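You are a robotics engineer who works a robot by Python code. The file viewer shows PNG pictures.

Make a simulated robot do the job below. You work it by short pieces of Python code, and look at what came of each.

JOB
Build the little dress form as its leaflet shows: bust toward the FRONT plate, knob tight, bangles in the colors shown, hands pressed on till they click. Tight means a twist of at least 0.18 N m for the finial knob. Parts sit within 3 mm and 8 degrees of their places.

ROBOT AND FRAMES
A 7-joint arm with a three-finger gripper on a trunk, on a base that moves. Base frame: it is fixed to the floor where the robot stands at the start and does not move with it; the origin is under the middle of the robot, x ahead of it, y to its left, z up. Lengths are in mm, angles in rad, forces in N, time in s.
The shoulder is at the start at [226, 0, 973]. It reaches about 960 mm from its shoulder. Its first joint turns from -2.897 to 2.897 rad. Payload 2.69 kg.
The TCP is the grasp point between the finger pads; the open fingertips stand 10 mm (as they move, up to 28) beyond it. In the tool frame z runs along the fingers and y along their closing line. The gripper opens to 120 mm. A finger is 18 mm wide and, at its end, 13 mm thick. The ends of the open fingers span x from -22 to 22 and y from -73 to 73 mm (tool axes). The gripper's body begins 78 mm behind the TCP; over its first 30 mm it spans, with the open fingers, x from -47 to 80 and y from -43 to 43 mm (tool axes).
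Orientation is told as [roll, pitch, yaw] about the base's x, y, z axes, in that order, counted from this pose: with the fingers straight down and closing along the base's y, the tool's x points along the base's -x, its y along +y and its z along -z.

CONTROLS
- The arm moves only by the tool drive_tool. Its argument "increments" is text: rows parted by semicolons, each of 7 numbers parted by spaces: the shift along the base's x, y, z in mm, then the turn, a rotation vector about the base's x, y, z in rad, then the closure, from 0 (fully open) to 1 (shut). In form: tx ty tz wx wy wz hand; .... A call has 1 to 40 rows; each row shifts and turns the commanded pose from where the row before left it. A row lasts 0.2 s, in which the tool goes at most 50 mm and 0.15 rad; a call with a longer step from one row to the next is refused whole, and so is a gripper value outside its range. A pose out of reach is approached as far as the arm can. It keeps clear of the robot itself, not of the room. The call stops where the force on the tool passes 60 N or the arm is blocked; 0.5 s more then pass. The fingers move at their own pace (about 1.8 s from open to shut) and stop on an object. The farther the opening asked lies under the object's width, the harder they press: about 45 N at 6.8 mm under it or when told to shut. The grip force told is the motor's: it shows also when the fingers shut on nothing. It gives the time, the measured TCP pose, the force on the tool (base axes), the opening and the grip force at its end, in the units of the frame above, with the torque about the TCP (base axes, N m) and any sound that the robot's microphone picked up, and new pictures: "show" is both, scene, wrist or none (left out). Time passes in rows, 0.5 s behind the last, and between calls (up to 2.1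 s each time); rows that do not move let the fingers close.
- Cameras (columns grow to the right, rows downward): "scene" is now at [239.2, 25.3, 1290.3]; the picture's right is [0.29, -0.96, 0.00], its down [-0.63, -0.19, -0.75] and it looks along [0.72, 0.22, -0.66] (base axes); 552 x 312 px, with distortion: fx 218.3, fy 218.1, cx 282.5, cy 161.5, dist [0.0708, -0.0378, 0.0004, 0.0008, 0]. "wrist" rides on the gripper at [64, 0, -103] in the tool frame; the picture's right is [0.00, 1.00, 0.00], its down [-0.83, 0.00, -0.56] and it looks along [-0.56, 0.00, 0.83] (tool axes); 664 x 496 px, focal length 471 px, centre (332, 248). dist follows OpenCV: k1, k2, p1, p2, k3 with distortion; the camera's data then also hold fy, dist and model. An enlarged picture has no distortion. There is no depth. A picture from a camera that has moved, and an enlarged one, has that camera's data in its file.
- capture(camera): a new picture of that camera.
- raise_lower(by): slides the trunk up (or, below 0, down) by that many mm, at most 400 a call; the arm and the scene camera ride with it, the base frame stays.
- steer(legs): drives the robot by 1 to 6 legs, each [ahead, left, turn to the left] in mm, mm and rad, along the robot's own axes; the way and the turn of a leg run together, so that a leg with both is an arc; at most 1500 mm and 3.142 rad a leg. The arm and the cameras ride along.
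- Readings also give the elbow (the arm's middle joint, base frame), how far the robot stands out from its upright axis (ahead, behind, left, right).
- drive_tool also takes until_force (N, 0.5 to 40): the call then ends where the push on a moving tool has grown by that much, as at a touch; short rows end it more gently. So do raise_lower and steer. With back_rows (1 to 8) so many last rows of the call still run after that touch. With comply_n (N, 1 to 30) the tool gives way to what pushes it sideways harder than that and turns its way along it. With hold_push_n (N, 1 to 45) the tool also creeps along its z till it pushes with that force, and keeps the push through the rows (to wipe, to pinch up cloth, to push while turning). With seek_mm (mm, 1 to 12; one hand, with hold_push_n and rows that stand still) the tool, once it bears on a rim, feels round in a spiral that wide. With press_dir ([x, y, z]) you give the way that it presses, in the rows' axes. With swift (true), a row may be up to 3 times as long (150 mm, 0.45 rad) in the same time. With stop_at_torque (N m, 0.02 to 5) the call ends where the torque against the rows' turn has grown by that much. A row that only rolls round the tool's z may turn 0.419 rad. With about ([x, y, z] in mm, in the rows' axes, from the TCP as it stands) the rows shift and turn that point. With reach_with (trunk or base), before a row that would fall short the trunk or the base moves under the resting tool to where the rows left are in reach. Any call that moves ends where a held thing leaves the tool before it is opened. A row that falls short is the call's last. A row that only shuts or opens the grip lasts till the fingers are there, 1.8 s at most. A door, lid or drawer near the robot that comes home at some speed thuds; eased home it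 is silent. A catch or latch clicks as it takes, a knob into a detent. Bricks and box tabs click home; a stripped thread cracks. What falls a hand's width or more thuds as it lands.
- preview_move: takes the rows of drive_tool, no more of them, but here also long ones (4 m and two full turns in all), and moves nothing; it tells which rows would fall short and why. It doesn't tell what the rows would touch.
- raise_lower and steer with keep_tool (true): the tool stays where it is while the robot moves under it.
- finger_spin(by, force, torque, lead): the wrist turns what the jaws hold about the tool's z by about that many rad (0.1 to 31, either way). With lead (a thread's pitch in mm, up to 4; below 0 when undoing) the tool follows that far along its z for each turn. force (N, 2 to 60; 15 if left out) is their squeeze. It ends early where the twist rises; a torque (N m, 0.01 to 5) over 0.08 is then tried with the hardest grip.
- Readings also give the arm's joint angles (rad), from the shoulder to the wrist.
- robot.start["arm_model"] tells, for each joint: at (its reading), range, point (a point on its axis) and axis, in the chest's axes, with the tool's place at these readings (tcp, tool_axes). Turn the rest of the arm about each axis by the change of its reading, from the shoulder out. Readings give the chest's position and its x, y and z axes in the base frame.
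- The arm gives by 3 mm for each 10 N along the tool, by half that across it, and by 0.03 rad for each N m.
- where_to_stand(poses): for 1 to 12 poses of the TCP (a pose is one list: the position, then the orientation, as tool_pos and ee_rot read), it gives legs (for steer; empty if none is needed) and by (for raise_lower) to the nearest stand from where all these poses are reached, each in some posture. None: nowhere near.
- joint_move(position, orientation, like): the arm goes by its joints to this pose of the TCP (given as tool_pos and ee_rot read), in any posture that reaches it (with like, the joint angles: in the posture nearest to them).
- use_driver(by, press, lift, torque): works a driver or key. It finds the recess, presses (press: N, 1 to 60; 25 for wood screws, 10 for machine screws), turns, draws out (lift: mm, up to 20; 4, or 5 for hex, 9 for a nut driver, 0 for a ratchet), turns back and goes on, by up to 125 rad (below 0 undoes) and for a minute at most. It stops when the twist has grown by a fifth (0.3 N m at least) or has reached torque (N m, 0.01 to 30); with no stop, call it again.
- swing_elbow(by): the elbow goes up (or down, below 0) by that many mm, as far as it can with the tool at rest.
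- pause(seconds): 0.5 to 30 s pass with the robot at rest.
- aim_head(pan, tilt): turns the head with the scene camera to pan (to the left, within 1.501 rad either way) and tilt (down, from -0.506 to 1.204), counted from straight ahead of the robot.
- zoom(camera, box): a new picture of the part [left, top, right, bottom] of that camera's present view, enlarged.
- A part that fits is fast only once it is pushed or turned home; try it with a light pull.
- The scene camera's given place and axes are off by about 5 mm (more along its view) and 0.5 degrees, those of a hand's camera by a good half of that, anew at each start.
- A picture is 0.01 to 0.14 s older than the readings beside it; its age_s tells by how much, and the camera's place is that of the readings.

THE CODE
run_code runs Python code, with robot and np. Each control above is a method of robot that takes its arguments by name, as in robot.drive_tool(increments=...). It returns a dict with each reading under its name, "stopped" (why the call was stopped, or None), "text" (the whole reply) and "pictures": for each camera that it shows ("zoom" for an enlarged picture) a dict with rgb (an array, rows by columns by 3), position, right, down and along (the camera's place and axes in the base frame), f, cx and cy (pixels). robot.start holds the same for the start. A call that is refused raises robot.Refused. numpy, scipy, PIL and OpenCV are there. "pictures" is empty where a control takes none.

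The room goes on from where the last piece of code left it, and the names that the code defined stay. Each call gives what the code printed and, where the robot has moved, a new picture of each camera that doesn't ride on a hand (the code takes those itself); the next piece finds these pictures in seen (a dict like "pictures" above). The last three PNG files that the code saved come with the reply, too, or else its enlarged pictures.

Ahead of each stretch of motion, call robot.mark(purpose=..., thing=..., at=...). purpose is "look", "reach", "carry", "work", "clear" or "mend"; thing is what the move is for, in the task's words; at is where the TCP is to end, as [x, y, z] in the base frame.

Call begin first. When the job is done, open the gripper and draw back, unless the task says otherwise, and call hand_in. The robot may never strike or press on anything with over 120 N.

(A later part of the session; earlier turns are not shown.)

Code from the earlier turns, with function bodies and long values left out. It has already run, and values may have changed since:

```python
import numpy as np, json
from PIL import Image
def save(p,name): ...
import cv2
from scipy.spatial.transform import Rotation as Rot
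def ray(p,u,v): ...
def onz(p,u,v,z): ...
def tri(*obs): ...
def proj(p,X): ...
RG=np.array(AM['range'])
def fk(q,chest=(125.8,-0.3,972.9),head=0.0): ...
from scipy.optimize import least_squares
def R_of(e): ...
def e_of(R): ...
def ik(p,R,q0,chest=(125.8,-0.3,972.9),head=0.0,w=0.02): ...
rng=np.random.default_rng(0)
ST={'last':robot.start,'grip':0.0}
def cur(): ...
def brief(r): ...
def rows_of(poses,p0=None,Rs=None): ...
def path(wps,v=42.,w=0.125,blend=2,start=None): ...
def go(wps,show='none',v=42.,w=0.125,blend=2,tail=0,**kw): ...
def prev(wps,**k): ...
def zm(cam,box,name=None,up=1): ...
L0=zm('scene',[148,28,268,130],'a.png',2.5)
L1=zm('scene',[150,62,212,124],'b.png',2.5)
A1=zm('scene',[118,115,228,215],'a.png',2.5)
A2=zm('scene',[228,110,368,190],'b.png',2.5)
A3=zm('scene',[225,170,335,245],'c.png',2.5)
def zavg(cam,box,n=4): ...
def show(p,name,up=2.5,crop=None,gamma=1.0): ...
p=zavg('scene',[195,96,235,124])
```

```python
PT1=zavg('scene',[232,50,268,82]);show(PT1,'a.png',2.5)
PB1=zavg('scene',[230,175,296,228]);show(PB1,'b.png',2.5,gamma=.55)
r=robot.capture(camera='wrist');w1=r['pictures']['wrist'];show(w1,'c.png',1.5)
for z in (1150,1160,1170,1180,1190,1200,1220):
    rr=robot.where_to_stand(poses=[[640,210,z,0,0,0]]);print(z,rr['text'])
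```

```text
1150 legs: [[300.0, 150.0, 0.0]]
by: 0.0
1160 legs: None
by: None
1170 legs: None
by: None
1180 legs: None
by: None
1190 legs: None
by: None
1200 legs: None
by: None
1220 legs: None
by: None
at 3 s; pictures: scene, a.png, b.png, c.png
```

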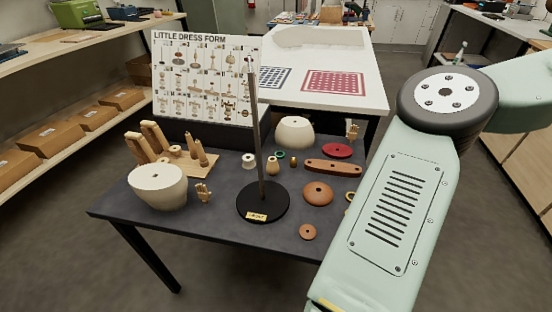

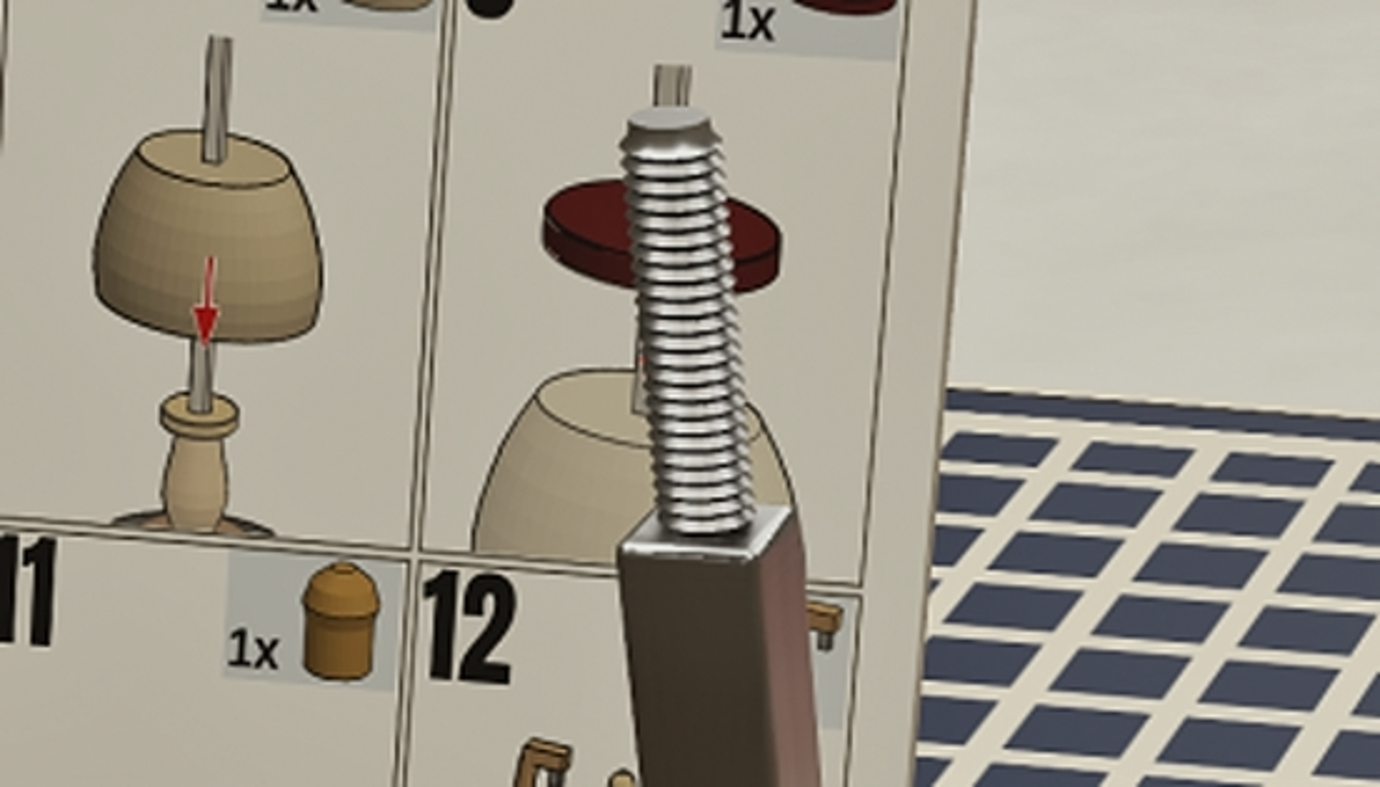

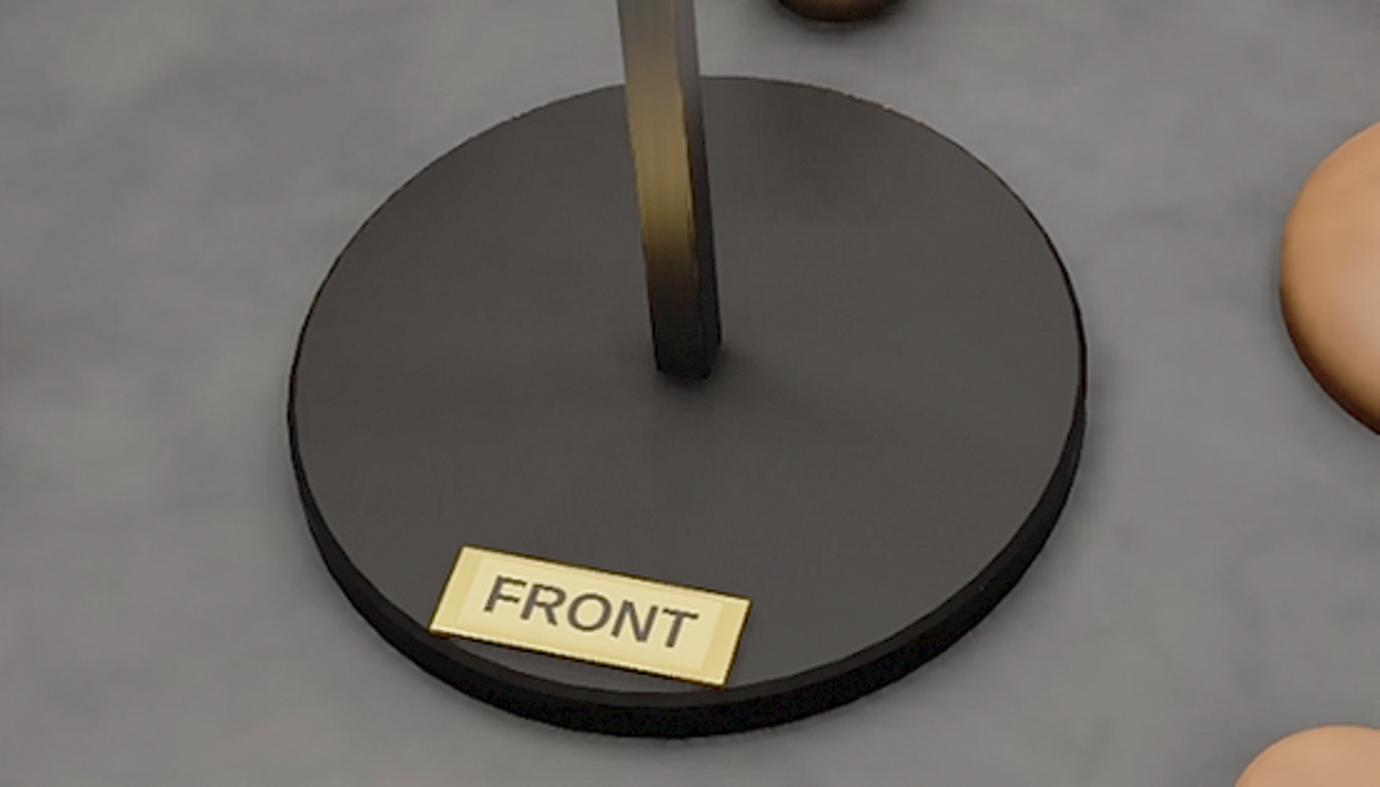

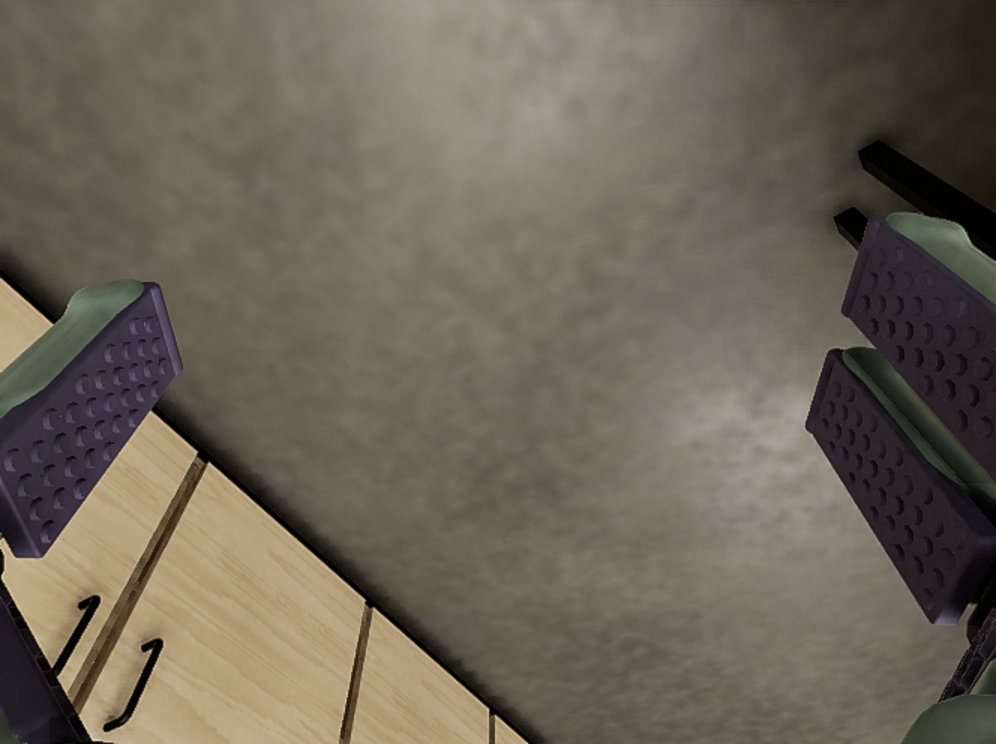

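```python
def U(u,v,k=2.5): return ((u+.5)/k-.5,(v+.5)/k-.5)
def vert(p,u,v,xy):
    o,d=ray(p,u,v);t=((np.array(xy[:2])-o[:2])@d[:2])/(d[:2]@d[:2]);X=o+t*d
    return X
for zt in (735,745):
    print('--- table',zt)
    zb=zt+12
    pts=np.array([onz(PB1,*U(*q),zb) for q in [(296,400),(1080,360),(670,692),(740,76),(400,605),(950,590),(410,190),(980,170)]])
    s=least_squares(lambda c:np.linalg.norm(pts[:,:2]-c[:2],axis=1)-c[2],[640,210,75]);print('base',s.x,s.fun)
    c=s.x[:2]
    pl=np.array([onz(PB1,*U(*q),zb+1) for q in [(464,546),(751,600),(726,686),(430,628)]]);print('plate',pl, np.degrees(np.arctan2(*( (pl[0]-pl[1]+pl[3]-pl[2])[[0,1]]))))
    print('tip',vert(PT1,*U(668,118),c),'sq',vert(PT1,*U(706,528),c))
    zs=vert(PT1,*U(706,528),c)[2]
    sq=np.array([onz(PT1,*U(*q),zs) for q in [(617,552),(760,557),(794,508)]]);print(sq,np.linalg.norm(np.diff(sq,axis=0),axis=1))
    for n,p,b,t in [('hips',A2,None,(664,112)),]:
        pass
    def ext(p,pts,z): 
        P=np.array([onz(p,*U(*q),z) for q in pts]);return P[:,:2]
    print('waist',ext(A2,[(1079,386),(932,370),(1228,405),(1090,323),(1075,455)],zt+13))
    print('bar',ext(A2,[(1033,546),(804,513),(1269,580),(757,515),(1319,590),(1045,492),(1020,600)],zt+20))
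    print('dome',ext(A3,[(930,255),(1251,265),(1085,390)],zt+8),ext(A3,[(1096,206)],zt+25))
    print('cap',ext(A3,[(980,642),(889,650),(1071,655)],zt+10))
    print('vase',ext(A2,[(445,620)],zt),'neck',ext(A2,[(213,540),(143,540),(283,530)],zt+3),'knob',ext(A2,[(646,552),(611,552),(683,552)],zt),'green',ext(A2,[(513,432),(460,432),(566,432)],zt+9))
    print('hand2',ext(A2,[(1210,314)],zt),'hand1',ext(A1,[(937,685)],zt))
    print('hipsbase',ext(A2,[(660,395),(465,265),(858,275)],zt+5),'top',ext(A2,[(664,112),(526,105),(805,122),(660,59),(665,170)],zt+92))
    print('chest top',ext(A1,[(549,475),(342,497),(755,460),(590,375),(505,586)],zt+110),'base',ext(A1,[(650,755)],zt))
    print('board',ext(A1,[(930,496),(1043,315),(392,417)],zt+8))
    print('table',ext(A1,[(27,747)],zt),ext(A2,[(1331,284),(431,177)],zt),ext(A3,[(0,702),(400,787)],zt),'box',ext(A2,[(278,428),(0,392)],zt))
```

```text
--- table 735
base [645.02 213.08  81.83] [ 0.62  0.79  0.39  0.78  0.02 -0.97 -1.07 -0.56]
plate [[585.94 238.95 748.  ]
 [590.57 179.55 748.  ]
 [570.65 177.44 748.  ]
 [566.17 237.49 748.  ]] -4.361694286718009
tip [ 644.59  214.   1168.88] sq [ 644.59  214.01 1138.66]
[[ 637.62  218.56 1138.66]
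 [ 639.85  207.44 1138.66]
 [ 650.81  209.11 1138.66]] [11.34 11.09]
waist [[ 969.46   17.14]
 [ 962.65   76.48]
 [ 974.36  -42.02]
 [1014.78   17.49]
 [ 924.32   13.76]]
bar [[857.67  22.9 ]
 [851.22 107.87]
 [864.1  -61.67]
 [844.95 124.58]
 [863.91 -79.26]
 [889.87  22.39]
 [827.13  23.73]]
dome [[704.34  98.04]
 [729.07   2.91]
 [667.54  43.36]] [[723.57  51.71]]
cap [[576.94  55.44]
 [567.68  77.85]
 [580.15  31.78]]
vase [[776.41 225.95]] neck [[789.29 324.24]
 [781.49 349.93]
 [802.46 300.71]] knob [[834.19 164.3 ]
 [830.29 177.14]
 [838.31 150.73]] green [[878.28 231.54]
 [872.09 251.94]
 [884.48 211.15]]
hand2 [[1055.32  -32.21]] hand1 [[589.93 386.23]]
hipsbase [[ 923.73  182.15]
 [ 989.25  288.97]
 [1032.6   119.69]] top [[ 999.75  203.39]
 [ 988.48  259.79]
 [1008.96  145.86]
 [1041.73  215.98]
 [ 956.73  191.9 ]]
chest top [[564.17 503.03]
 [533.07 566.64]
 [592.83 435.73]
 [614.8  526.66]
 [514.97 479.51]] base [[527.38 474.55]]
board [[676.7  441.09]
 [804.33 456.03]
 [649.1  709.39]]
table [[459.81 709.95]] [[1094.16  -82.25]
 [1060.67  329.95]] [[490.97 298.8 ]
 [499.58 188.97]] box [[863.29 327.83]
 [851.7  448.07]]
--- table 745
base [637.56 209.63  80.33] [ 0.61  0.77  0.38  0.77  0.02 -0.96 -1.05 -0.55]
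plate [[579.55 235.01 758.  ]
 [584.1  176.71 758.  ]
 [564.54 174.64 758.  ]
 [560.14 233.58 758.  ]] -4.3616942867180475
tip [ 637.14  210.54 1171.12] sq [ 637.14  210.55 1141.46]
[[ 630.3   215.01 1141.46]
 [ 632.49  204.09 1141.46]
 [ 643.25  205.73 1141.46]] [11.13 10.88]
waist [[ 956.     17.3 ]
 [ 949.33   75.54]
 [ 960.82  -40.78]
 [1000.49   17.63]
 [ 911.7    13.97]]
bar [[846.13  22.94]
 [839.8  106.33]
 [852.44 -60.05]
 [833.64 122.73]
 [852.25 -77.3 ]
 [877.73  22.44]
 [816.16  23.76]]
dome [[695.85  96.71]
 [720.13   3.32]
 [659.72  43.03]] [[714.45  51.21]]
cap [[570.76  54.89]
 [561.66  76.89]
 [573.91  31.67]]
vase [[766.75 222.35]] neck [[779.35 318.83]
 [771.68 344.06]
 [792.27 295.73]] knob [[823.48 161.8 ]
 [819.65 174.41]
 [827.53 148.48]] green [[866.6  227.77]
 [860.51 247.79]
 [872.68 207.75]]
hand2 [[1040.64  -31.17]] hand1 [[583.62 379.74]]
hipsbase [[ 911.3   179.31]
 [ 975.64  284.18]
 [1018.2   117.98]] top [[ 983.36  199.56]
 [ 972.33  254.74]
 [ 992.36  143.26]
 [1024.43  211.87]
 [ 941.26  188.31]]
chest top [[556.88 492.32]
 [526.48 554.5 ]
 [584.9  426.52]
 [606.38 515.42]
 [508.79 469.32]] base [[522.2  466.47]]
board [[668.71 433.51]
 [794.01 448.17]
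 [641.62 696.9 ]]
table [[455.84 697.64]] [[1078.78  -80.31]
 [1045.89  324.47]] [[486.44 293.88]
 [494.9  186.03]] box [[852.06 322.39]
 [840.68 440.46]]
at 3 s; pictures: none, as the robot has not moved
```

```python
D=np.radians
def Rt(psi,al,roll=0.,top=True):
    psi,al=D(psi),D(al)
    z=np.array([np.sin(al)*np.cos(psi),np.sin(al)*np.sin(psi),-np.cos(al)])
    x=np.array([np.cos(al)*np.cos(psi),np.cos(al)*np.sin(psi),np.sin(al)])*(1 if top else -1)
    R=np.c_[x,np.cross(z,x),z]
    return R@Rot.from_euler('z',D(roll)).as_matrix()
def tool_cam(p,pose=None):
    t,R=cur() if pose is None else pose
    q=dict(p);q['position']=R.T@(np.array(p['position'])-t)
    for k in('right','down','along'): q[k]=R.T@np.array(p[k])
    return q
wt=tool_cam(w1);print({k:np.round(v,4) for k,v in wt.items() if k in('position','right','down','along')})
def onplane(p,u,v,ax,val):
    o,d=ray(p,u,v);return o+d*(val-o[ax])/d[ax]
for q in [(159,284),(183,370),(45,555)]: print(onplane(wt,*U(*q,1.5),1,-60))
for q in [(868,222),(841,314),(826,353),(806,428),(930,621)]: print(onplane(wt,*U(*q,1.5),1,60))
qc=np.array(ST['last']['joint angles']);ch=np.array(ST['last']['chest position'])
print(fk(qc,ch)[0])
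def sols(p,R,chest,n=60,head=0.):
    out=[]
    for i in range(n):
        q,e=ik(np.array(p,float),R,rng.uniform(RG[:,0],RG[:,1]),chest,head)
        if e<1: out.append(q)
    return out
for q in sorted(sols([720,-60,900],Rt(90,55),ch),key=lambda q:q[2]): print(q,fk(q,ch)[2][3])
```

```text
{'position': array([  63.79,   -1.17, -104.06]), 'right': array([0., 1., 0.]), 'down': array([-0.83,  0.  , -0.55]), 'along': array([-0.55,  0.  ,  0.83])}
[  8.11 -60.     6.7 ]
[ -9.61 -60.     6.37]
[ -7.46 -60.   -40.6 ]
[19.98 60.    6.98]
[ 2.94 60.    6.48]
[-5.85 60.    7.43]
[-22.64  60.     6.29]
[-20.32  60.   -40.51]
[ 557.38 -430.86 1001.92]
[ 1.14  2.16 -2.08  1.57  0.12  1.24 -1.86] [ 381.43 -267.17 1161.49]
[ 1.22  2.   -1.86  1.57 -0.12  1.24 -1.66] [ 370.21 -300.49 1113.83]
[ 1.26  1.71 -1.56  1.57 -0.49  1.33 -1.38] [ 366.46 -328.78 1026.21]
[ 1.26  1.71 -1.55  1.57  2.64 -1.33  1.77] [ 366.56 -329.07 1024.02]
[ 1.26  1.68 -1.52  1.57  2.61 -1.34  1.79] [ 367.2  -330.08 1014.59]
[ 1.26  1.61 -1.46  1.57 -0.62  1.38 -1.29] [ 369.43 -331.06  992.39]
[ 1.22  1.44 -1.28  1.57 -0.81  1.49 -1.16] [ 379.07 -325.17  938.21]
[ 1.22  1.44 -1.28  1.57  2.33 -1.5   1.99] [ 379.47 -324.78  936.41]
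[ 1.22  1.42 -1.26  1.57  2.31 -1.51  2.  ] [ 381.   -323.26  930.24]
[ 1.18  1.32 -1.15  1.57  2.21 -1.59  2.06] [ 389.72 -313.35  900.45]
[ 1.13  1.23 -1.02  1.57  2.1  -1.68  2.12] [ 401.08 -298.31  870.46]
[ 1.08  1.16 -0.93  1.57  2.03 -1.75  2.16] [ 410.13 -285.22  851.19]
[ 1.07  1.15 -0.92  1.57 -1.12  1.76 -0.98] [ 411.49 -283.22  848.64]
[ 1.04  1.12 -0.86  1.57  1.98 -1.8   2.18] [ 416.99 -274.81  838.66]
[ 1.03  1.11 -0.85  1.57 -1.17  1.81 -0.95] [ 418.26 -272.86  836.53]
[ 0.98  1.07 -0.76  1.57 -1.23  1.87 -0.93] [ 426.87 -259.22  823.18]
[ 0.85  0.98 -0.54  1.57 -1.36  2.01 -0.89] [ 447.65 -224.46  798.67]
[ 0.85  0.98 -0.54  1.57 -1.36  2.01 -0.89] [ 447.65 -224.46  798.67]
[ 0.85  0.98 -0.54  1.57  1.78 -2.01  2.25] [ 447.63 -224.48  798.66]
[ 0.85  0.98 -0.54  1.57  1.78 -2.01  2.25] [ 447.63 -224.48  798.65]
[ 0.85  0.98 -0.54  1.57  1.78 -2.01  2.25] [ 447.63 -224.48  798.65]
[ 0.85  0.98 -0.54  1.57  1.78 -2.01  2.25] [ 447.63 -224.48  798.65]
[ 0.85  0.98 -0.54  1.57  1.78 -2.01  2.25] [ 447.63 -224.48  798.65]
[-0.2   2.16  2.08  1.57 -1.78 -2.01  0.51] [ 533.47   30.17 1161.5 ]
[-0.2   2.16  2.08  1.57 -1.78 -2.01  0.51] [ 533.47   30.17 1161.5 ]
[-0.2   2.16  2.08  1.57 -1.78 -2.01  0.51] [ 533.47   30.17 1161.5 ]
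[-0.2   2.16  2.08  1.57 -1.78 -2.01  0.51] [ 533.47   30.17 1161.5 ]
[-0.2   2.16  2.08  1.57  1.36  2.01 -2.64] [ 533.47   30.16 1161.49]
[-0.2   2.16  2.08  1.57  1.36  2.01 -2.64] [ 533.47   30.16 1161.49]
[-0.2   2.16  2.08  1.57  1.36  2.01 -2.64] [ 533.47   30.16 1161.49]
[-2.07 -1.15  2.23  1.57 -1.13  1.76 -0.98] [ 411.92 -282.56  847.81]
[-2.07 -1.15  2.23  1.57 -1.13  1.76 -0.98] [ 411.93 -282.56  847.81]
[-2.07 -1.15  2.23  1.57  2.02 -1.76  2.17] [ 411.9  -282.58  847.81]
[-2.07 -1.15  2.23  1.57  2.02 -1.76  2.17] [ 411.9  -282.58  847.81]
[-2.07 -1.15  2.23  1.57  2.02 -1.76  2.17] [ 411.9  -282.58  847.81]
[-2.07 -1.15  2.23  1.57  2.02 -1.76  2.17] [ 411.9  -282.58  847.81]
[-2.07 -1.15  2.23  1.57  2.02 -1.76  2.17] [ 411.9  -282.58  847.81]
[-2.07 -1.15  2.23  1.57  2.02 -1.76  2.17] [ 411.9  -282.58  847.81]
[-2.07 -1.15  2.23  1.57  2.02 -1.76  2.17] [ 411.9  -282.58  847.81]
[-2.1  -1.12  2.29  1.57  1.98 -1.8   2.19] [ 417.65 -273.79  837.52]
at 3 s; pictures: none, as the robot has not moved
```

```python
def lin(qa,qb,ch,n=21,verbose=False):
    a=fk(qa,ch)[0];b=fk(qb,ch)[0];dev=0;low=1e9;E=[]
    for s in np.linspace(0,1,n):
        t,R,P,_=fk(qa+(qb-qa)*s,ch)
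        u=np.clip((t-a)@(b-a)/((b-a)@(b-a)),0,1);dev=max(dev,np.linalg.norm(t-a-u*(b-a)));low=min(low,t[2]);E.append(P[3])
        if verbose: print(round(s,2),t,P[3],P[5])
    return round(dev),round(min(a[2],b[2])-low),np.array(E)[:,2].min().round()
for tgt,R in [([720,-60,900],Rt(90,55)),([720,-100,950],Rt(70,55)),([740,-200,1000],Rt(50,55))]:
    print(tgt)
    for q in sorted(sols(tgt,R,ch,40),key=lambda q:q[2]):
        if q[2]<0 and q[1]>0: print(q,fk(q,ch)[2][3],lin(qc,q,ch))
```

```text
[720, -60, 900]
[ 1.23  1.98 -1.84  1.57 -0.15  1.24 -1.64] [ 369.42 -303.35 1108.34] (682, 0, np.float64(1108.0))
[ 1.26  1.61 -1.46  1.57  2.53 -1.38  1.85] [ 369.27 -331.07  993.52] (732, 0, np.float64(994.0))
[ 1.23  1.47 -1.32  1.57  2.37 -1.47  1.96] [ 376.75 -327.23  948.4 ] (695, 0, np.float64(948.0))
[ 1.2   1.38 -1.21  1.57 -0.88  1.54 -1.12] [ 384.38 -319.67  917.84] (537, 0, np.float64(918.0))
[ 1.18  1.32 -1.14  1.57 -0.94  1.59 -1.07] [ 390.34 -312.6   898.67] (519, 0, np.float64(899.0))
[ 1.12  1.21 -1.    1.57  2.08 -1.7   2.13] [ 403.02 -295.57  866.03] (613, 0, np.float64(866.0))
[ 1.1   1.19 -0.98  1.57 -1.08  1.71 -1.  ] [ 405.49 -292.05  860.7 ] (479, 0, np.float64(861.0))
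[ 0.85  0.98 -0.54  1.57 -1.36  2.01 -0.89] [ 447.65 -224.46  798.67] (393, 0, np.float64(799.0))
[ 0.85  0.98 -0.54  1.57 -1.36  2.01 -0.89] [ 447.65 -224.46  798.67] (393, 0, np.float64(799.0))
[ 0.85  0.98 -0.54  1.57 -1.36  2.01 -0.89] [ 447.65 -224.46  798.67] (393, 0, np.float64(799.0))
[ 0.85  0.98 -0.54  1.57 -1.36  2.01 -0.89] [ 447.65 -224.46  798.67] (393, 0, np.float64(799.0))
[ 0.85  0.98 -0.54  1.57  1.78 -2.01  2.25] [ 447.63 -224.48  798.65] (519, 0, np.float64(799.0))
[ 0.85  0.98 -0.54  1.57  1.78 -2.01  2.25] [ 447.63 -224.48  798.65] (519, 0, np.float64(799.0))
[ 0.85  0.98 -0.54  1.57  1.78 -2.01  2.25] [ 447.63 -224.48  798.65] (519, 0, np.float64(799.0))
[ 0.85  0.98 -0.54  1.57  1.78 -2.01  2.25] [ 447.63 -224.48  798.65] (519, 0, np.float64(799.0))
[720, -100, 950]
[ 1.46  2.04 -1.69  1.71 -0.16  1.03 -1.4 ] [ 297.25 -317.2  1132.32] (711, 0, np.float64(1132.0))
[ 1.46  1.91 -1.58  1.71  2.8  -1.06  1.89] [ 296.27 -333.83 1093.73] (800, 0, np.float64(1094.0))
[ 1.31  1.32 -1.03  1.71 -1.05  1.47 -0.76] [ 346.72 -332.56  901.3 ] (536, 0, np.float64(901.0))
[ 1.29  1.29 -1.    1.71 -1.08  1.49 -0.75] [ 351.25 -328.92  892.98] (528, 0, np.float64(893.0))
[ 1.25  1.24 -0.93  1.71  2.   -1.55  2.42] [ 361.4  -320.11  875.95] (624, 0, np.float64(876.0))
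[ 1.23  1.21 -0.89  1.71  1.97 -1.59  2.44] [ 367.25 -314.67  867.1 ] (614, 0, np.float64(867.0))
[ 1.2   1.18 -0.86  1.71 -1.2   1.61 -0.69] [ 372.59 -309.52  859.58] (492, 0, np.float64(860.0))
[ 0.9   0.98 -0.42  1.71  1.67 -1.94  2.53] [ 433.82 -239.16  801.13] (515, 0, np.float64(801.0))
[ 0.82  0.96 -0.32  1.71 -1.53  2.01 -0.61] [ 446.36 -222.61  794.72] (388, 0, np.float64(795.0))
[ 0.82  0.96 -0.32  1.71 -1.53  2.01 -0.61] [ 446.36 -222.61  794.72] (388, 0, np.float64(795.0))
[ 0.82  0.96 -0.32  1.71 -1.53  2.01 -0.61] [ 446.36 -222.61  794.72] (388, 0, np.float64(795.0))
[ 0.82  0.96 -0.32  1.71 -1.53  2.01 -0.61] [ 446.36 -222.6   794.72] (388, 0, np.float64(795.0))
[ 0.82  0.96 -0.32  1.71 -1.53  2.01 -0.61] [ 446.36 -222.6   794.72] (388, 0, np.float64(795.0))
[ 0.82  0.96 -0.32  1.71  1.61 -2.01  2.53] [ 446.33 -222.62  794.7 ] (498, 0, np.float64(795.0))
[ 0.82  0.96 -0.32  1.71  1.61 -2.01  2.53] [ 446.33 -222.62  794.7 ] (498, 0, np.float64(795.0))
[ 0.82  0.96 -0.32  1.71  1.61 -2.01  2.53] [ 446.33 -222.62  794.7 ] (498, 0, np.float64(795.0))
[740, -200, 1000]
[ 1.58  1.87 -1.44  1.62 -0.52  1.04 -0.97] [ 257.77 -342.52 1085.49] (689, 0, np.float64(1085.0))
[ 1.56  1.77 -1.34  1.62  2.47 -1.1   2.28] [ 263.92 -350.93 1052.23] (761, 0, np.float64(1052.0))
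[ 1.49  1.56 -1.15  1.62 -0.93  1.25 -0.7 ] [ 286.33 -356.12  986.49] (610, 0, np.float64(986.0))
[ 1.45  1.49 -1.07  1.62  2.12 -1.32  2.48] [ 297.98 -353.93  962.82] (691, 0, np.float64(963.0))
[ 1.42  1.44 -1.01  1.62 -1.09  1.37 -0.63] [ 307.37 -350.95  946.48] (572, 0, np.float64(946.0))
[ 1.34  1.33 -0.87  1.62 -1.22  1.49 -0.57] [ 331.16 -340.02  912.25] (537, 0, np.float64(912.0))
[ 1.23  1.23 -0.69  1.62 -1.36  1.63 -0.53] [ 361.58 -321.05  879.32] (496, 0, np.float64(879.0))
[ 1.16  1.18 -0.59  1.62 -1.44  1.71 -0.52] [ 379.57 -307.81  864.22] (474, 0, np.float64(864.0))
[ 1.02  1.11 -0.39  1.62  1.56 -1.86  2.63] [ 413.31 -279.56  843.28] (541, 0, np.float64(843.0))
[ 0.92  1.08 -0.25  1.62 -1.67  1.96 -0.52] [ 435.17 -259.05  834.58] (413, 0, np.float64(835.0))
[ 0.86  1.07 -0.18  1.62 -1.72  2.01 -0.52] [ 446.28 -247.95  831.59] (402, 0, np.float64(832.0))
[ 0.86  1.07 -0.18  1.62 -1.72  2.01 -0.52] [ 446.28 -247.95  831.59] (402, 0, np.float64(832.0))
[ 0.86  1.07 -0.18  1.62  1.42 -2.01  2.62] [ 446.25 -247.96  831.57] (505, 0, np.float64(832.0))
[ 0.86  1.07 -0.18  1.62  1.42 -2.01  2.62] [ 446.25 -247.96  831.57] (505, 0, np.float64(832.0))
at 3 s; pictures: none, as the robot has not moved
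```

```python
from PIL import ImageDraw
FEAT={'dome':([718,51,767],18),'cap':([574,55,752],10),'vase':([771,224,812],18),'neck':([784,321,778],18),'barC':([851,23,762],14),'barL':([844,107,762],14),'barR':([857,-61,762],14),'waist':([961,17,755],14),'hips':([990,201,834],14),'chest':([560,497,852],14),'disc':([665,-63,752],18)}
OBS=[]   # dicts: name, cam, view, pic-geometry, uv, pose
def geom(p): return {k:v for k,v in p.items() if k!='rgb'}
def zoom_at(cam,X,half,base=None,n=1):
    b=base or robot.capture(camera=cam)['pictures'][cam]
    u,v=proj(b,X)[0];dep=(np.array(X)-b['position'])@b['along'];h=max(half*b['f']/dep,6)
    H,W=b['rgb'].shape[:2]
    if dep<20 or not(2<u<W-2 and 2<v<H-2): return None
    box=[max(0,u-h),max(0,v-h),min(W,u+h),min(H,v+h)]
    return zavg(cam,box,n)
def blob(p,X,size,frac=0.5):
    g=cv2.GaussianBlur(p['rgb'].astype(np.float32).max(2),(0,0),1.5)
    u,v=proj(p,X)[0];rad=size/2*p['f']/((np.array(X)-p['position'])@p['along'])
    best=None
    yy,xx=np.mgrid[:g.shape[0],:g.shape[1]]
    m=(xx-u)**2+(yy-v)**2<(2.2*rad)**2
    hi=np.percentile(g[m],70);lo=np.percentile(g[m],3)
    n,lab,st,ce=cv2.connectedComponentsWithStats((g<lo+frac*(hi-lo)).astype(np.uint8))
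    for i in range(1,n):
        if 0.15*rad**2<st[i,4]<5*rad**2:
            d=np.hypot(*(ce[i]-[u,v]))
            if best is None or d<best[0]: best=(d,i)
    if best is None: return None,None
    c=max(cv2.findContours((lab==best[1]).astype(np.uint8),cv2.RETR_EXTERNAL,cv2.CHAIN_APPROX_NONE)[0],key=len)
    h=cv2.convexHull(c);M=cv2.moments(h)
    return np.array([M['m10']/M['m00'],M['m01']/M['m00']]),h[:,0]
def sheet(ims,name,cols=4,w=345):
    rows=(len(ims)+cols-1)//cols;h=int(w*max(i.height/i.width for i in ims))
    S=Image.new('RGB',(cols*w,rows*h))
    for k,i in enumerate(ims): S.paste(i.resize((w,int(w*i.height/i.width)),Image.LANCZOS),((k%cols)*w,(k//cols)*h))
    S.save(name)
def survey(cam,view,names,name='a.png',frac=0.6):
    b=robot.capture(camera=cam)['pictures'][cam];ims=[]
    for n in names:
        X,sz=FEAT[n];p=zoom_at(cam,X,sz*1.6,b)
        if p is None: continue
        c,h=blob(p,X,sz,frac);im=Image.fromarray(p['rgb']);d=ImageDraw.Draw(im);d.text((5,5),n,fill=(0,255,0),font_size=28)
        if c is not None:
            d.line([tuple(x) for x in h]+[tuple(h[0])],fill=(0,255,0));d.ellipse([c[0]-2,c[1]-2,c[0]+2,c[1]+2],fill=(0,255,0))
            OBS.append(dict(name=n,cam=cam,view=view,p=geom(p),uv=c,hull=h,base=geom(b),pose=cur()))
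        ims.append(im)
    sheet(ims,name);return b
def add(n,cam,view,p,uv,b=None):
    OBS.append(dict(name=n,cam=cam,view=view,p=geom(p),uv=np.array(uv,float),hull=None,base=geom(b) if b else None,pose=cur()))
s1=survey('scene','s1',[n for n in FEAT if n!='disc'])
add('tip','scene','s1',PT1,U(668,118),s1)
for n,q in zip(['pl0','pl1','pl2','pl3'],[(464,546),(751,600),(726,686),(430,628)]): add(n,'scene','s1',PB1,U(*q),s1)
CH1=zavg('scene',[120,158,194,216]);RK1=zavg('scene',[120,115,224,180]);H11=zavg('scene',[188,178,220,208]);H21=zavg('scene',[338,118,366,146]);HP1=zavg('scene',[268,110,322,154])
show(CH1,'b.png',2.5,gamma=.8)
```

```text
at 3 s; pictures: a.png, b.png
```

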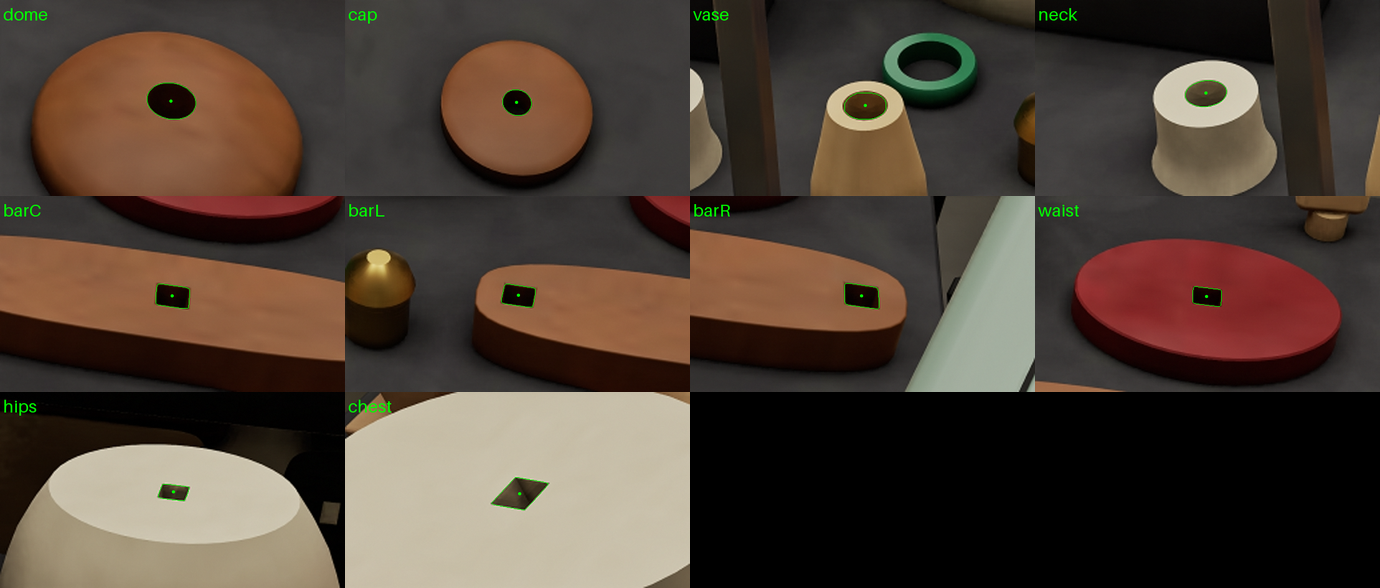

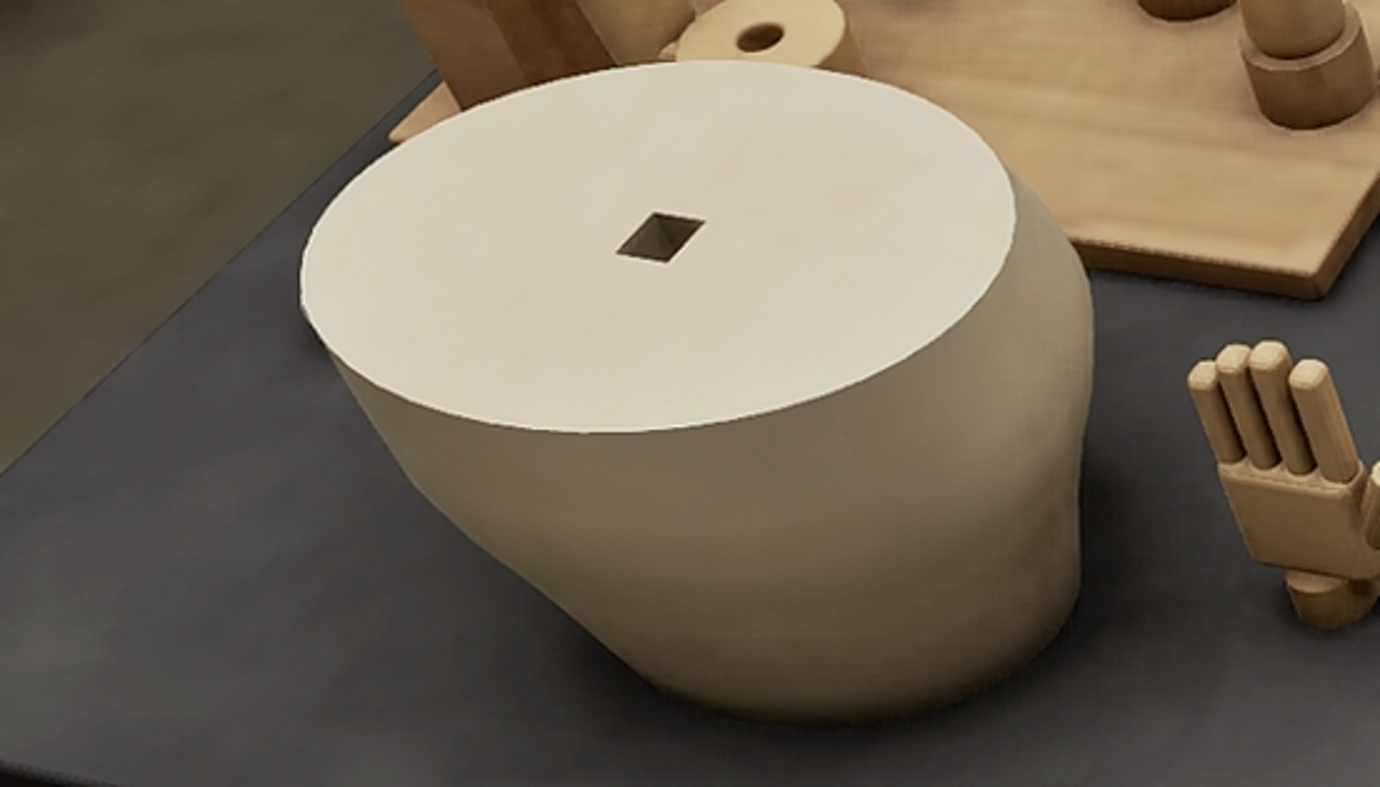

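```python
from scipy.optimize import minimize
chU=ch+[0,0,61]
tgt=np.array([610,-130,930.]);Rg=Rt(94.4,55)
S=[q for q in sols(tgt,Rg,chU,60) if q[2]<0 and q[1]>0 and q[5]>0]
S.sort(key=lambda q:q[2])
for q in S[::2]: print(q,fk(q,chU)[2][3])
qf=min(S,key=lambda q:abs(fk(q,chU)[2][3][2]-990))
def leg(qa,qb,n=11):
    F=[fk(qa+(qb-qa)*s,chU) for s in np.linspace(0,1,n)]
    T=np.array([f[0] for f in F]);a,b=T[0],T[-1]
    u=np.clip((T-a)@(b-a)/((b-a)@(b-a)),0,1);dev=np.linalg.norm(T-a-u[:,None]*(b-a),axis=1).max()
    return dev,min(a[2],b[2])-T[:,2].min(),np.linalg.norm(np.diff(T,axis=0),axis=1).sum(),np.array([f[2][3] for f in F])
def cost(qm):
    c=0
    for a,b in((qc,qm),(qm,qf)):
        dev,sink,L,E=leg(a,b);c+=L+10*max(0,dev-170)+10*max(0,sink-30)+60*np.abs(b-a).max()+5*max(0,760-E[:,2].min())
    return c
best=[]
for q0 in([.75,1.3,0,.6,0,.5,.4],[.75,.8,0,1.4,0,.3,.4],[.75,1.2,.3,1.0,0,.5,.4]):
    s=minimize(cost,q0,method='Powell',bounds=list(zip(RG[:,0]+.1,RG[:,1]-.1)),options=dict(maxfev=1500));best.append(s)
    print(s.fun,s.x,fk(s.x,chU)[0],fk(s.x,chU)[2][3],leg(qc,s.x)[:3],leg(s.x,qf)[:3])
```

```text
[ 1.48  2.07 -1.95  1.76 -0.1   1.33 -1.92] [ 287.89 -317.56 1196.56]
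[ 1.29  0.97 -0.85  1.76 -1.09  2.01 -1.01] [ 335.15 -290.66  850.66]
[ 1.29  0.97 -0.85  1.76 -1.09  2.01 -1.01] [ 335.15 -290.66  850.66]
[ 1.29  0.97 -0.85  1.76 -1.09  2.01 -1.01] [ 335.15 -290.66  850.66]
[ 1.29  0.97 -0.85  1.76 -1.09  2.01 -1.01] [ 335.15 -290.66  850.66]
[ 1.29  0.97 -0.85  1.76 -1.09  2.01 -1.01] [ 335.15 -290.66  850.66]
1051.3073744317667 [0.04 1.17 0.6  1.03 0.15 1.91 1.02] [ 646.75 -256.19 1166.08] [567.13 -34.54 922.47] (np.float64(71.95060880974819), np.float64(0.0), np.float64(308.9557409571585)) (np.float64(169.99636525722724), np.float64(0.0), np.float64(552.4322582896118))
1545.822969295344 [-0.21  0.62  0.27  2.47  1.62  0.41  0.79] [ 539.89 -141.57 1311.01] [458.11  41.04 761.71] (np.float64(128.92722670514755), np.float64(22.531533713702174), np.float64(600.834747449029)) (np.float64(169.99932268530452), np.float64(0.0), np.float64(707.3988909770083))
1080.6024075488458 [0.01 1.22 0.42 1.12 0.42 1.91 1.06] [ 633.77 -235.63 1197.65] [574.33 -18.17 942.37] (np.float64(72.10641149841979), np.float64(0.0), np.float64(319.4194582044198)) (np.float64(169.9999999959609), np.float64(0.0), np.float64(571.2635741594297))
at 3 s; pictures: none, as the robot has not moved
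```

```python
qf,e=ik(tgt,Rg,np.array([1.5,1.5,-1.4,1.76,-.65,1.55,-1.4]),chU);print(qf,e,fk(qf,chU)[2][3])
def cost2(qm):
    c=0
    for a,b in((qc,qm),(qm,qf)):
        dev,sink,L,E=leg(a,b);c+=L+10*max(0,dev-175)+10*max(0,sink-30)+60*np.abs(b-a).max()+5*max(0,880-E[:,2].min())+.5*np.linalg.norm(np.diff(E,axis=0),axis=1).sum()
    return c
bs=[minimize(cost2,q0,method='Nelder-Mead',bounds=list(zip(RG[:,0]+.15,RG[:,1]-.15)),options=dict(maxfev=2500,adaptive=True)) for q0 in (best[0].x.clip(RG[:,0]+.15,RG[:,1]-.15),[.6,1.25,0,.9,0,1.6,.2])]
s=min(bs,key=lambda s:s.fun);qm=s.x;print([b.fun for b in bs],qm)
print(lin(qc,qm,chU,6,True));print(lin(qm,qf,chU,9,True))
print(fk(qm,chU)[1],e_of(fk(qm,chU)[1]))
```

```text
[ 1.55  1.5  -1.44  1.76 -0.67  1.56 -1.38] 8.53665537346823e-06 [ 268.49 -358.28 1014.13]
[np.float64(1599.5935293831049), np.float64(1620.9821141673178)] [ 0.34  1.04  0.11  1.13 -0.03  1.86  0.75]
0.0 [ 557.38 -430.86 1062.92] [ 537.82  -83.86 1197.06] [ 556.5  -430.61 1298.31]
0.2 [ 474.28 -451.53 1102.56] [ 557.85  -96.89 1139.53] [ 583.39 -415.91 1308.08]
0.4 [ 440.75 -431.03 1172.41] [ 568.09 -107.19 1077.88] [ 635.74 -387.1  1296.76]
0.6 [ 470.11 -374.08 1235.44] [ 567.87 -113.78 1013.32] [ 703.48 -348.56 1252.73]
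0.8 [ 551.34 -289.56 1253.84] [ 556.47 -115.64  947.51] [ 771.12 -302.74 1170.56]
1.0 [ 651.75 -186.97 1203.32] [ 533.42 -111.78  882.68] [ 821.31 -249.88 1052.63]
(175, 0, np.float64(883.0))
0.0 [ 651.75 -186.97 1203.32] [ 533.42 -111.78  882.68] [ 821.31 -249.88 1052.63]
0.12 [ 633.85 -152.78 1243.06] [ 523.54 -154.85  901.91] [ 793.14 -268.88 1114.37]
0.25 [ 625.22 -114.04 1257.76] [ 506.07 -196.64  920.38] [ 764.89 -276.43 1160.12]
0.38 [ 626.76  -78.98 1247.03] [ 481.34 -235.95  937.99] [ 739.89 -276.68 1187.63]
0.5 [ 635.75  -55.36 1212.64] [ 449.76 -271.68  954.7 ] [ 719.27 -274.81 1195.92]
0.62 [ 646.31  -48.71 1158.22] [ 411.93 -302.75  970.53] [ 701.64 -275.9  1185.41]
0.75 [ 650.64  -61.04 1088.87] [ 368.52 -328.17  985.61] [ 683.41 -283.69 1157.91]
0.88 [ 640.68  -90.19 1010.65] [ 320.37 -346.98 1000.07] [ 659.55 -299.63 1116.44]
1.0 [ 610. -130.  930.] [ 268.49 -358.28 1014.13] [ 624.79 -322.27 1065.  ]
(131, 0, np.float64(883.0))
[[ 0.69 -0.09 -0.72]
 [ 0.4   0.88  0.27]
 [ 0.61 -0.47  0.64]] [-2.51  0.65 -2.62]
at 3 s; pictures: none, as the robot has not moved
```

```python
robot.mark(purpose='reach',thing='wooden dome (step 2)',at=[610,-130,930])
r=brief(robot.raise_lower(by=60));print(r['trunk travel left (down, up)'])
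chU=np.array(r['chest position'])
t,R,_,_=fk(qm,chU)
r=brief(robot.joint_move(position=t.tolist(),orientation=e_of(R).tolist(),like=qm.tolist()))
if not r['stopped']:
    r=brief(robot.joint_move(position=tgt.tolist(),orientation=e_of(Rg).tolist(),like=qf.tolist()))
w2=robot.capture(camera='wrist')['pictures']['wrist'];show(w2,'a.png',2)
```

```text
t 4.1 pos [558.5, -432.3, 1058.9] rot [0.0, -0.005, -0.497] F [-0.4, -1.0, -0.5] T [-0.01, -0.04, -0.05] open 120.0 gf 0.1 
 q [0.154, 2.023, 1.401, 1.363, 1.154, 1.81, 2.03] elbow [538.7, -84.4, 1196.3] chest [126.5, 0.1, 1032.8] stopped None
[-610.0, 3.0]
Traceback (most recent call last):
  File "code15", line 5, in <module>
    r=brief(robot.joint_move(position=t.tolist(),orientation=e_of(R).tolist(),like=qm.tolist()))
            ~~~~~~~~~~~~~~~~^^^^^^^^^^^^^^^^^^^^^^^^^^^^^^^^^^^^^^^^^^^^^^^^^^^^^^^^^^^^^^^^^^^
Refused: it found no way there; nothing moved
at 4 s; pictures: scene
```

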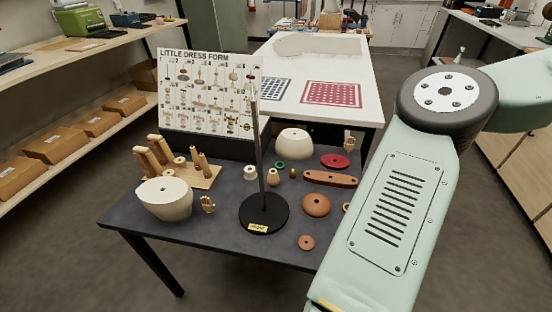

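```python
s2=survey('scene','s2',[n for n in FEAT if n!='disc'])
def trin(n,views=None):
    o=[(x['p'],*x['uv']) for x in OBS if x['name']==n and (views is None or x['view'] in views)]
    return tri(*o) if len(o)>1 else None
for n in FEAT: print(n,trin(n))
qc=np.array(ST['last']['joint angles'])
def leg(qa,qb,n=11):
    F=[fk(qa+(qb-qa)*s,chU) for s in np.linspace(0,1,n)]
    T=np.array([f[0] for f in F]);a,b=T[0],T[-1]
    u=np.linspace(0,1,n);dev=np.linalg.norm(T-a-u[:,None]*(b-a),axis=1).max()
    return dev,min(a[2],b[2])-T[:,2].min(),np.linalg.norm(np.diff(T,axis=0),axis=1).sum(),np.array([f[2][3] for f in F])
def cost2(qm):
    c=0
    for a,b in((qc,qm),(qm,qf)):
        dev,sink,L,E=leg(a,b);c+=L+10*max(0,dev-150)+10*max(0,sink-25)+60*np.abs(b-a).max()+5*max(0,880-E[:,2].min())+.5*np.linalg.norm(np.diff(E,axis=0),axis=1).sum()
    return c
bs=[minimize(cost2,q0,method='Nelder-Mead',bounds=list(zip(RG[:,0]+.25,RG[:,1]-.25)),options=dict(maxfev=2500,adaptive=True)) for q0 in (qm.clip(RG[:,0]+.25,RG[:,1]-.25),[.6,1.25,0,.9,0,1.6,.2])]
s=min(bs,key=lambda s:s.fun);qm=s.x;print([b.fun for b in bs],qm,leg(qc,qm)[:3],leg(qm,qf)[:3])
print(lin(qc,qm,chU,6,True));print(lin(qm,qf,chU,9,True))
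print(fk(qm,chU)[1],e_of(fk(qm,chU)[1]))
```

```text
dome (array([726.  ,  51.69, 756.58]), [0.1, 0.1])
cap (array([579.17,  55.44, 741.25]), [0.1, 0.1])
vase (array([778.47, 225.82, 801.59]), [0.1, 0.1])
neck (array([798.68, 329.14, 766.89]), [0.1, 0.1])
barC (array([857.97,  22.68, 754.52]), [0.1, 0.1])
barL (array([851.58, 107.3 , 754.71]), [0.1, 0.1])
barR (array([865.09, -62.11, 753.91]), [0.1, 0.1])
waist (array([970.29,  16.72, 746.69]), [0.1, 0.1])
hips (array([993.17, 201.19, 830.72]), [0.1, 0.1])
chest (array([563.1 , 500.97, 846.4 ]), [0.1, 0.1])
disc None
[np.float64(2217.9866915839625), np.float64(2219.801152623241)] [-0.22  1.04  0.02  1.82 -0.07  1.76  0.65] (np.float64(150.00002417719824), np.float64(0.0), np.float64(638.6485155668295)) (np.float64(185.64613122678324), np.float64(0.0), np.float64(535.8400002515762))
0.0 [ 558.64 -431.14 1060.1 ] [ 538.53  -83.59 1195.48] [ 557.85 -430.66 1295.5 ]
0.2 [ 478.41 -417.07 1095.29] [ 567.35  -59.14 1138.36] [ 577.79 -379.8  1305.41]
0.4 [ 439.46 -355.99 1169.14] [ 584.38  -28.42 1076.91] [ 613.56 -297.81 1316.51]
0.6 [ 439.39 -246.27 1238.07] [ 587.58    5.73 1012.17] [ 654.64 -185.72 1311.64]
0.8 [ 453.37  -99.47 1266.36] [575.33  39.85 945.77] [ 683.34  -50.77 1278.86]
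1.0 [ 448.7    59.12 1238.93] [546.81  70.01 880.  ] [ 680.51   92.59 1215.33]
(124, 0, np.float64(880.0))
0.0 [ 448.7    59.12 1238.93] [546.81  70.01 880.  ] [ 680.51   92.59 1215.33]
0.12 [ 444.76   80.66 1249.75] [562.41   4.59 898.73] [ 679.05   62.24 1236.23]
0.25 [ 455.96  103.77 1244.69] [562.98 -64.43 916.84] [ 680.47   33.   1244.76]
0.38 [ 483.56  119.64 1223.25] [ 547.86 -133.47  934.23] [ 685.83    0.48 1240.59]
0.5 [ 524.18  118.91 1186.03] [ 517.22 -198.91  950.88] [ 693.43  -40.23 1224.01]
0.62 [ 569.69   93.99 1134.71] [ 471.99 -257.21  966.82] [ 698.65  -93.15 1196.04]
0.75 [ 608.16   41.46 1072.  ] [ 413.92 -305.08  982.13] [ 694.48 -159.84 1158.25]
0.88 [ 626.08  -36.22 1001.46] [ 345.45 -339.6   996.95] [ 672.77 -238.29 1112.82]
1.0 [ 611.2 -130.1  927.3] [ 269.69 -358.38 1011.43] [ 625.99 -322.37 1062.3 ]
(117, 0, np.float64(880.0))
[[-0.01 -0.17 -0.98]
 [ 0.61  0.78 -0.14]
 [ 0.79 -0.6   0.1 ]] [-1.74  0.91 -1.56]
at 4 s; pictures: a.png
```

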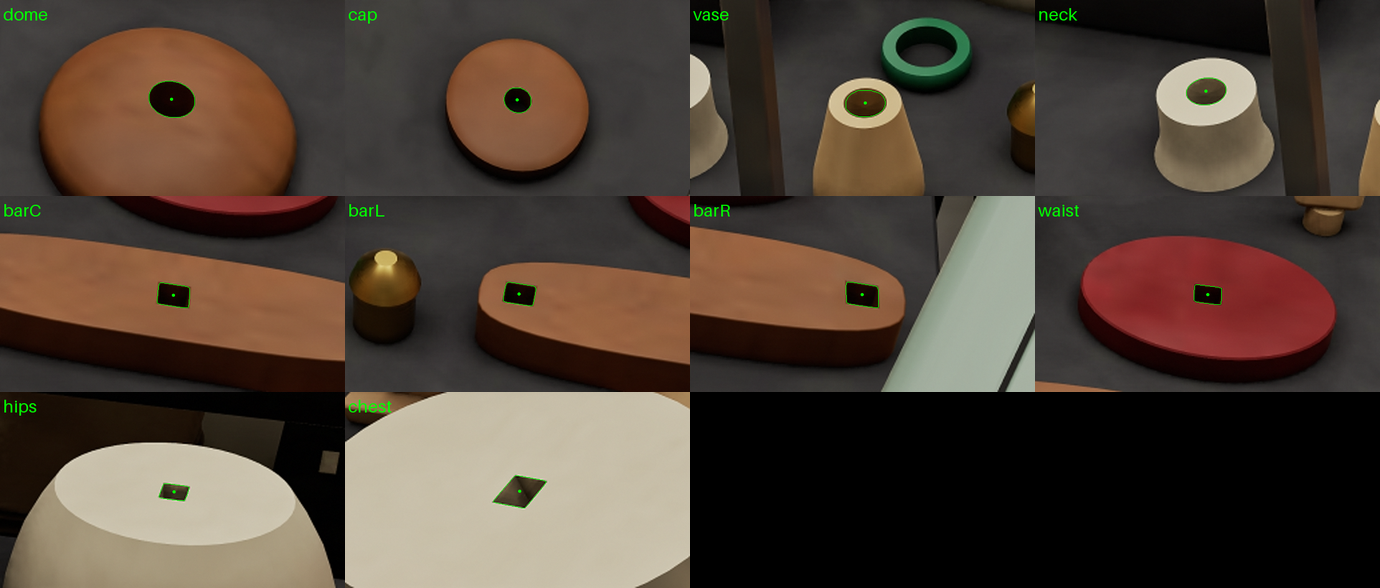

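```python
def legx(qa,qb,n=9):
    F=[fk(qa+(qb-qa)*s,chU) for s in np.linspace(0,1,n)]
    T=np.array([f[0] for f in F]);a,b=T[0],T[-1]
    u=np.linspace(0,1,n);dev=np.linalg.norm(T-a-u[:,None]*(b-a),axis=1).max()
    return dev,min(a[2],b[2])-T[:,2].min(),T,np.array([f[2][3] for f in F]),np.array([f[2][5] for f in F])
plen=lambda T:np.linalg.norm(np.diff(T,axis=0),axis=1).sum()
def cost3(qm):
    c=0
    for a,b in((qc,qm),(qm,qf)):
        dev,sink,T,E,W=legx(a,b)
        c+=plen(T)+10*max(0,dev-165)+10*max(0,sink-30)+60*np.abs(b-a).max()+5*max(0,860-E[:,2].min())+.3*plen(E)+5*max(0,T[:,1].max()+100)+5*max(0,W[:,1].max()+100)+5*max(0,T[:,0].max()-1080)
    return c
res=[]
for q0 in ([.6,1.4,0,.4,0,.4,.3],[.6,1.1,0,.9,0,.3,.3],[.5,1.4,.4,.5,.4,.8,.5],[.8,1.4,-.4,.5,-.4,.5,0],[.6,1.3,0,.4,0,1.4,.3]):
    s=minimize(cost3,q0,method='Nelder-Mead',bounds=list(zip(RG[:,0]+.2,RG[:,1]-.2)),options=dict(maxfev=1500,adaptive=True));res.append(s)
    print(round(s.fun),s.x,fk(s.x,chU)[0],np.round(legx(qc,s.x)[:2]),np.round(legx(s.x,qf)[:2]))
```

```text
1904 [0.39 1.96 0.13 0.23 0.14 1.81 0.75] [ 621.54 -236.89 1531.54] [165.   0.] [183.   0.]
1862 [0.41 1.82 0.04 0.33 0.23 1.81 0.59] [ 652.23 -255.81 1477.78] [171.   0.] [179.   0.]
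1822 [ 0.45  1.85 -0.36  0.28  0.66  1.81  0.09] [ 664.16 -258.41 1483.78] [182.   0.] [165.   0.]
1846 [ 0.47  1.96 -0.39  0.24  0.71  1.81  0.14] [ 623.97 -254.41 1530.24] [176.   0.] [167.   0.]
1837 [ 0.44  1.83 -0.1   0.33  0.41  1.81  0.53] [ 647.8  -267.42 1479.05] [171.   0.] [178.   0.]
at 4 s; pictures: none, as the robot has not moved
```

```python
robot.mark(purpose='reach',thing='wooden dome (step 2)',at=[610,-130,930])
try:
    r=brief(robot.joint_move(position=tgt.tolist(),orientation=e_of(Rg).tolist(),like=qf.tolist()))
    w2=robot.capture(camera='wrist')['pictures']['wrist'];show(w2,'a.png',2)
except robot.Refused as e: print('refused',e)
```

```text
refused it found no way there; nothing moved
at 4 s; pictures: scene
```

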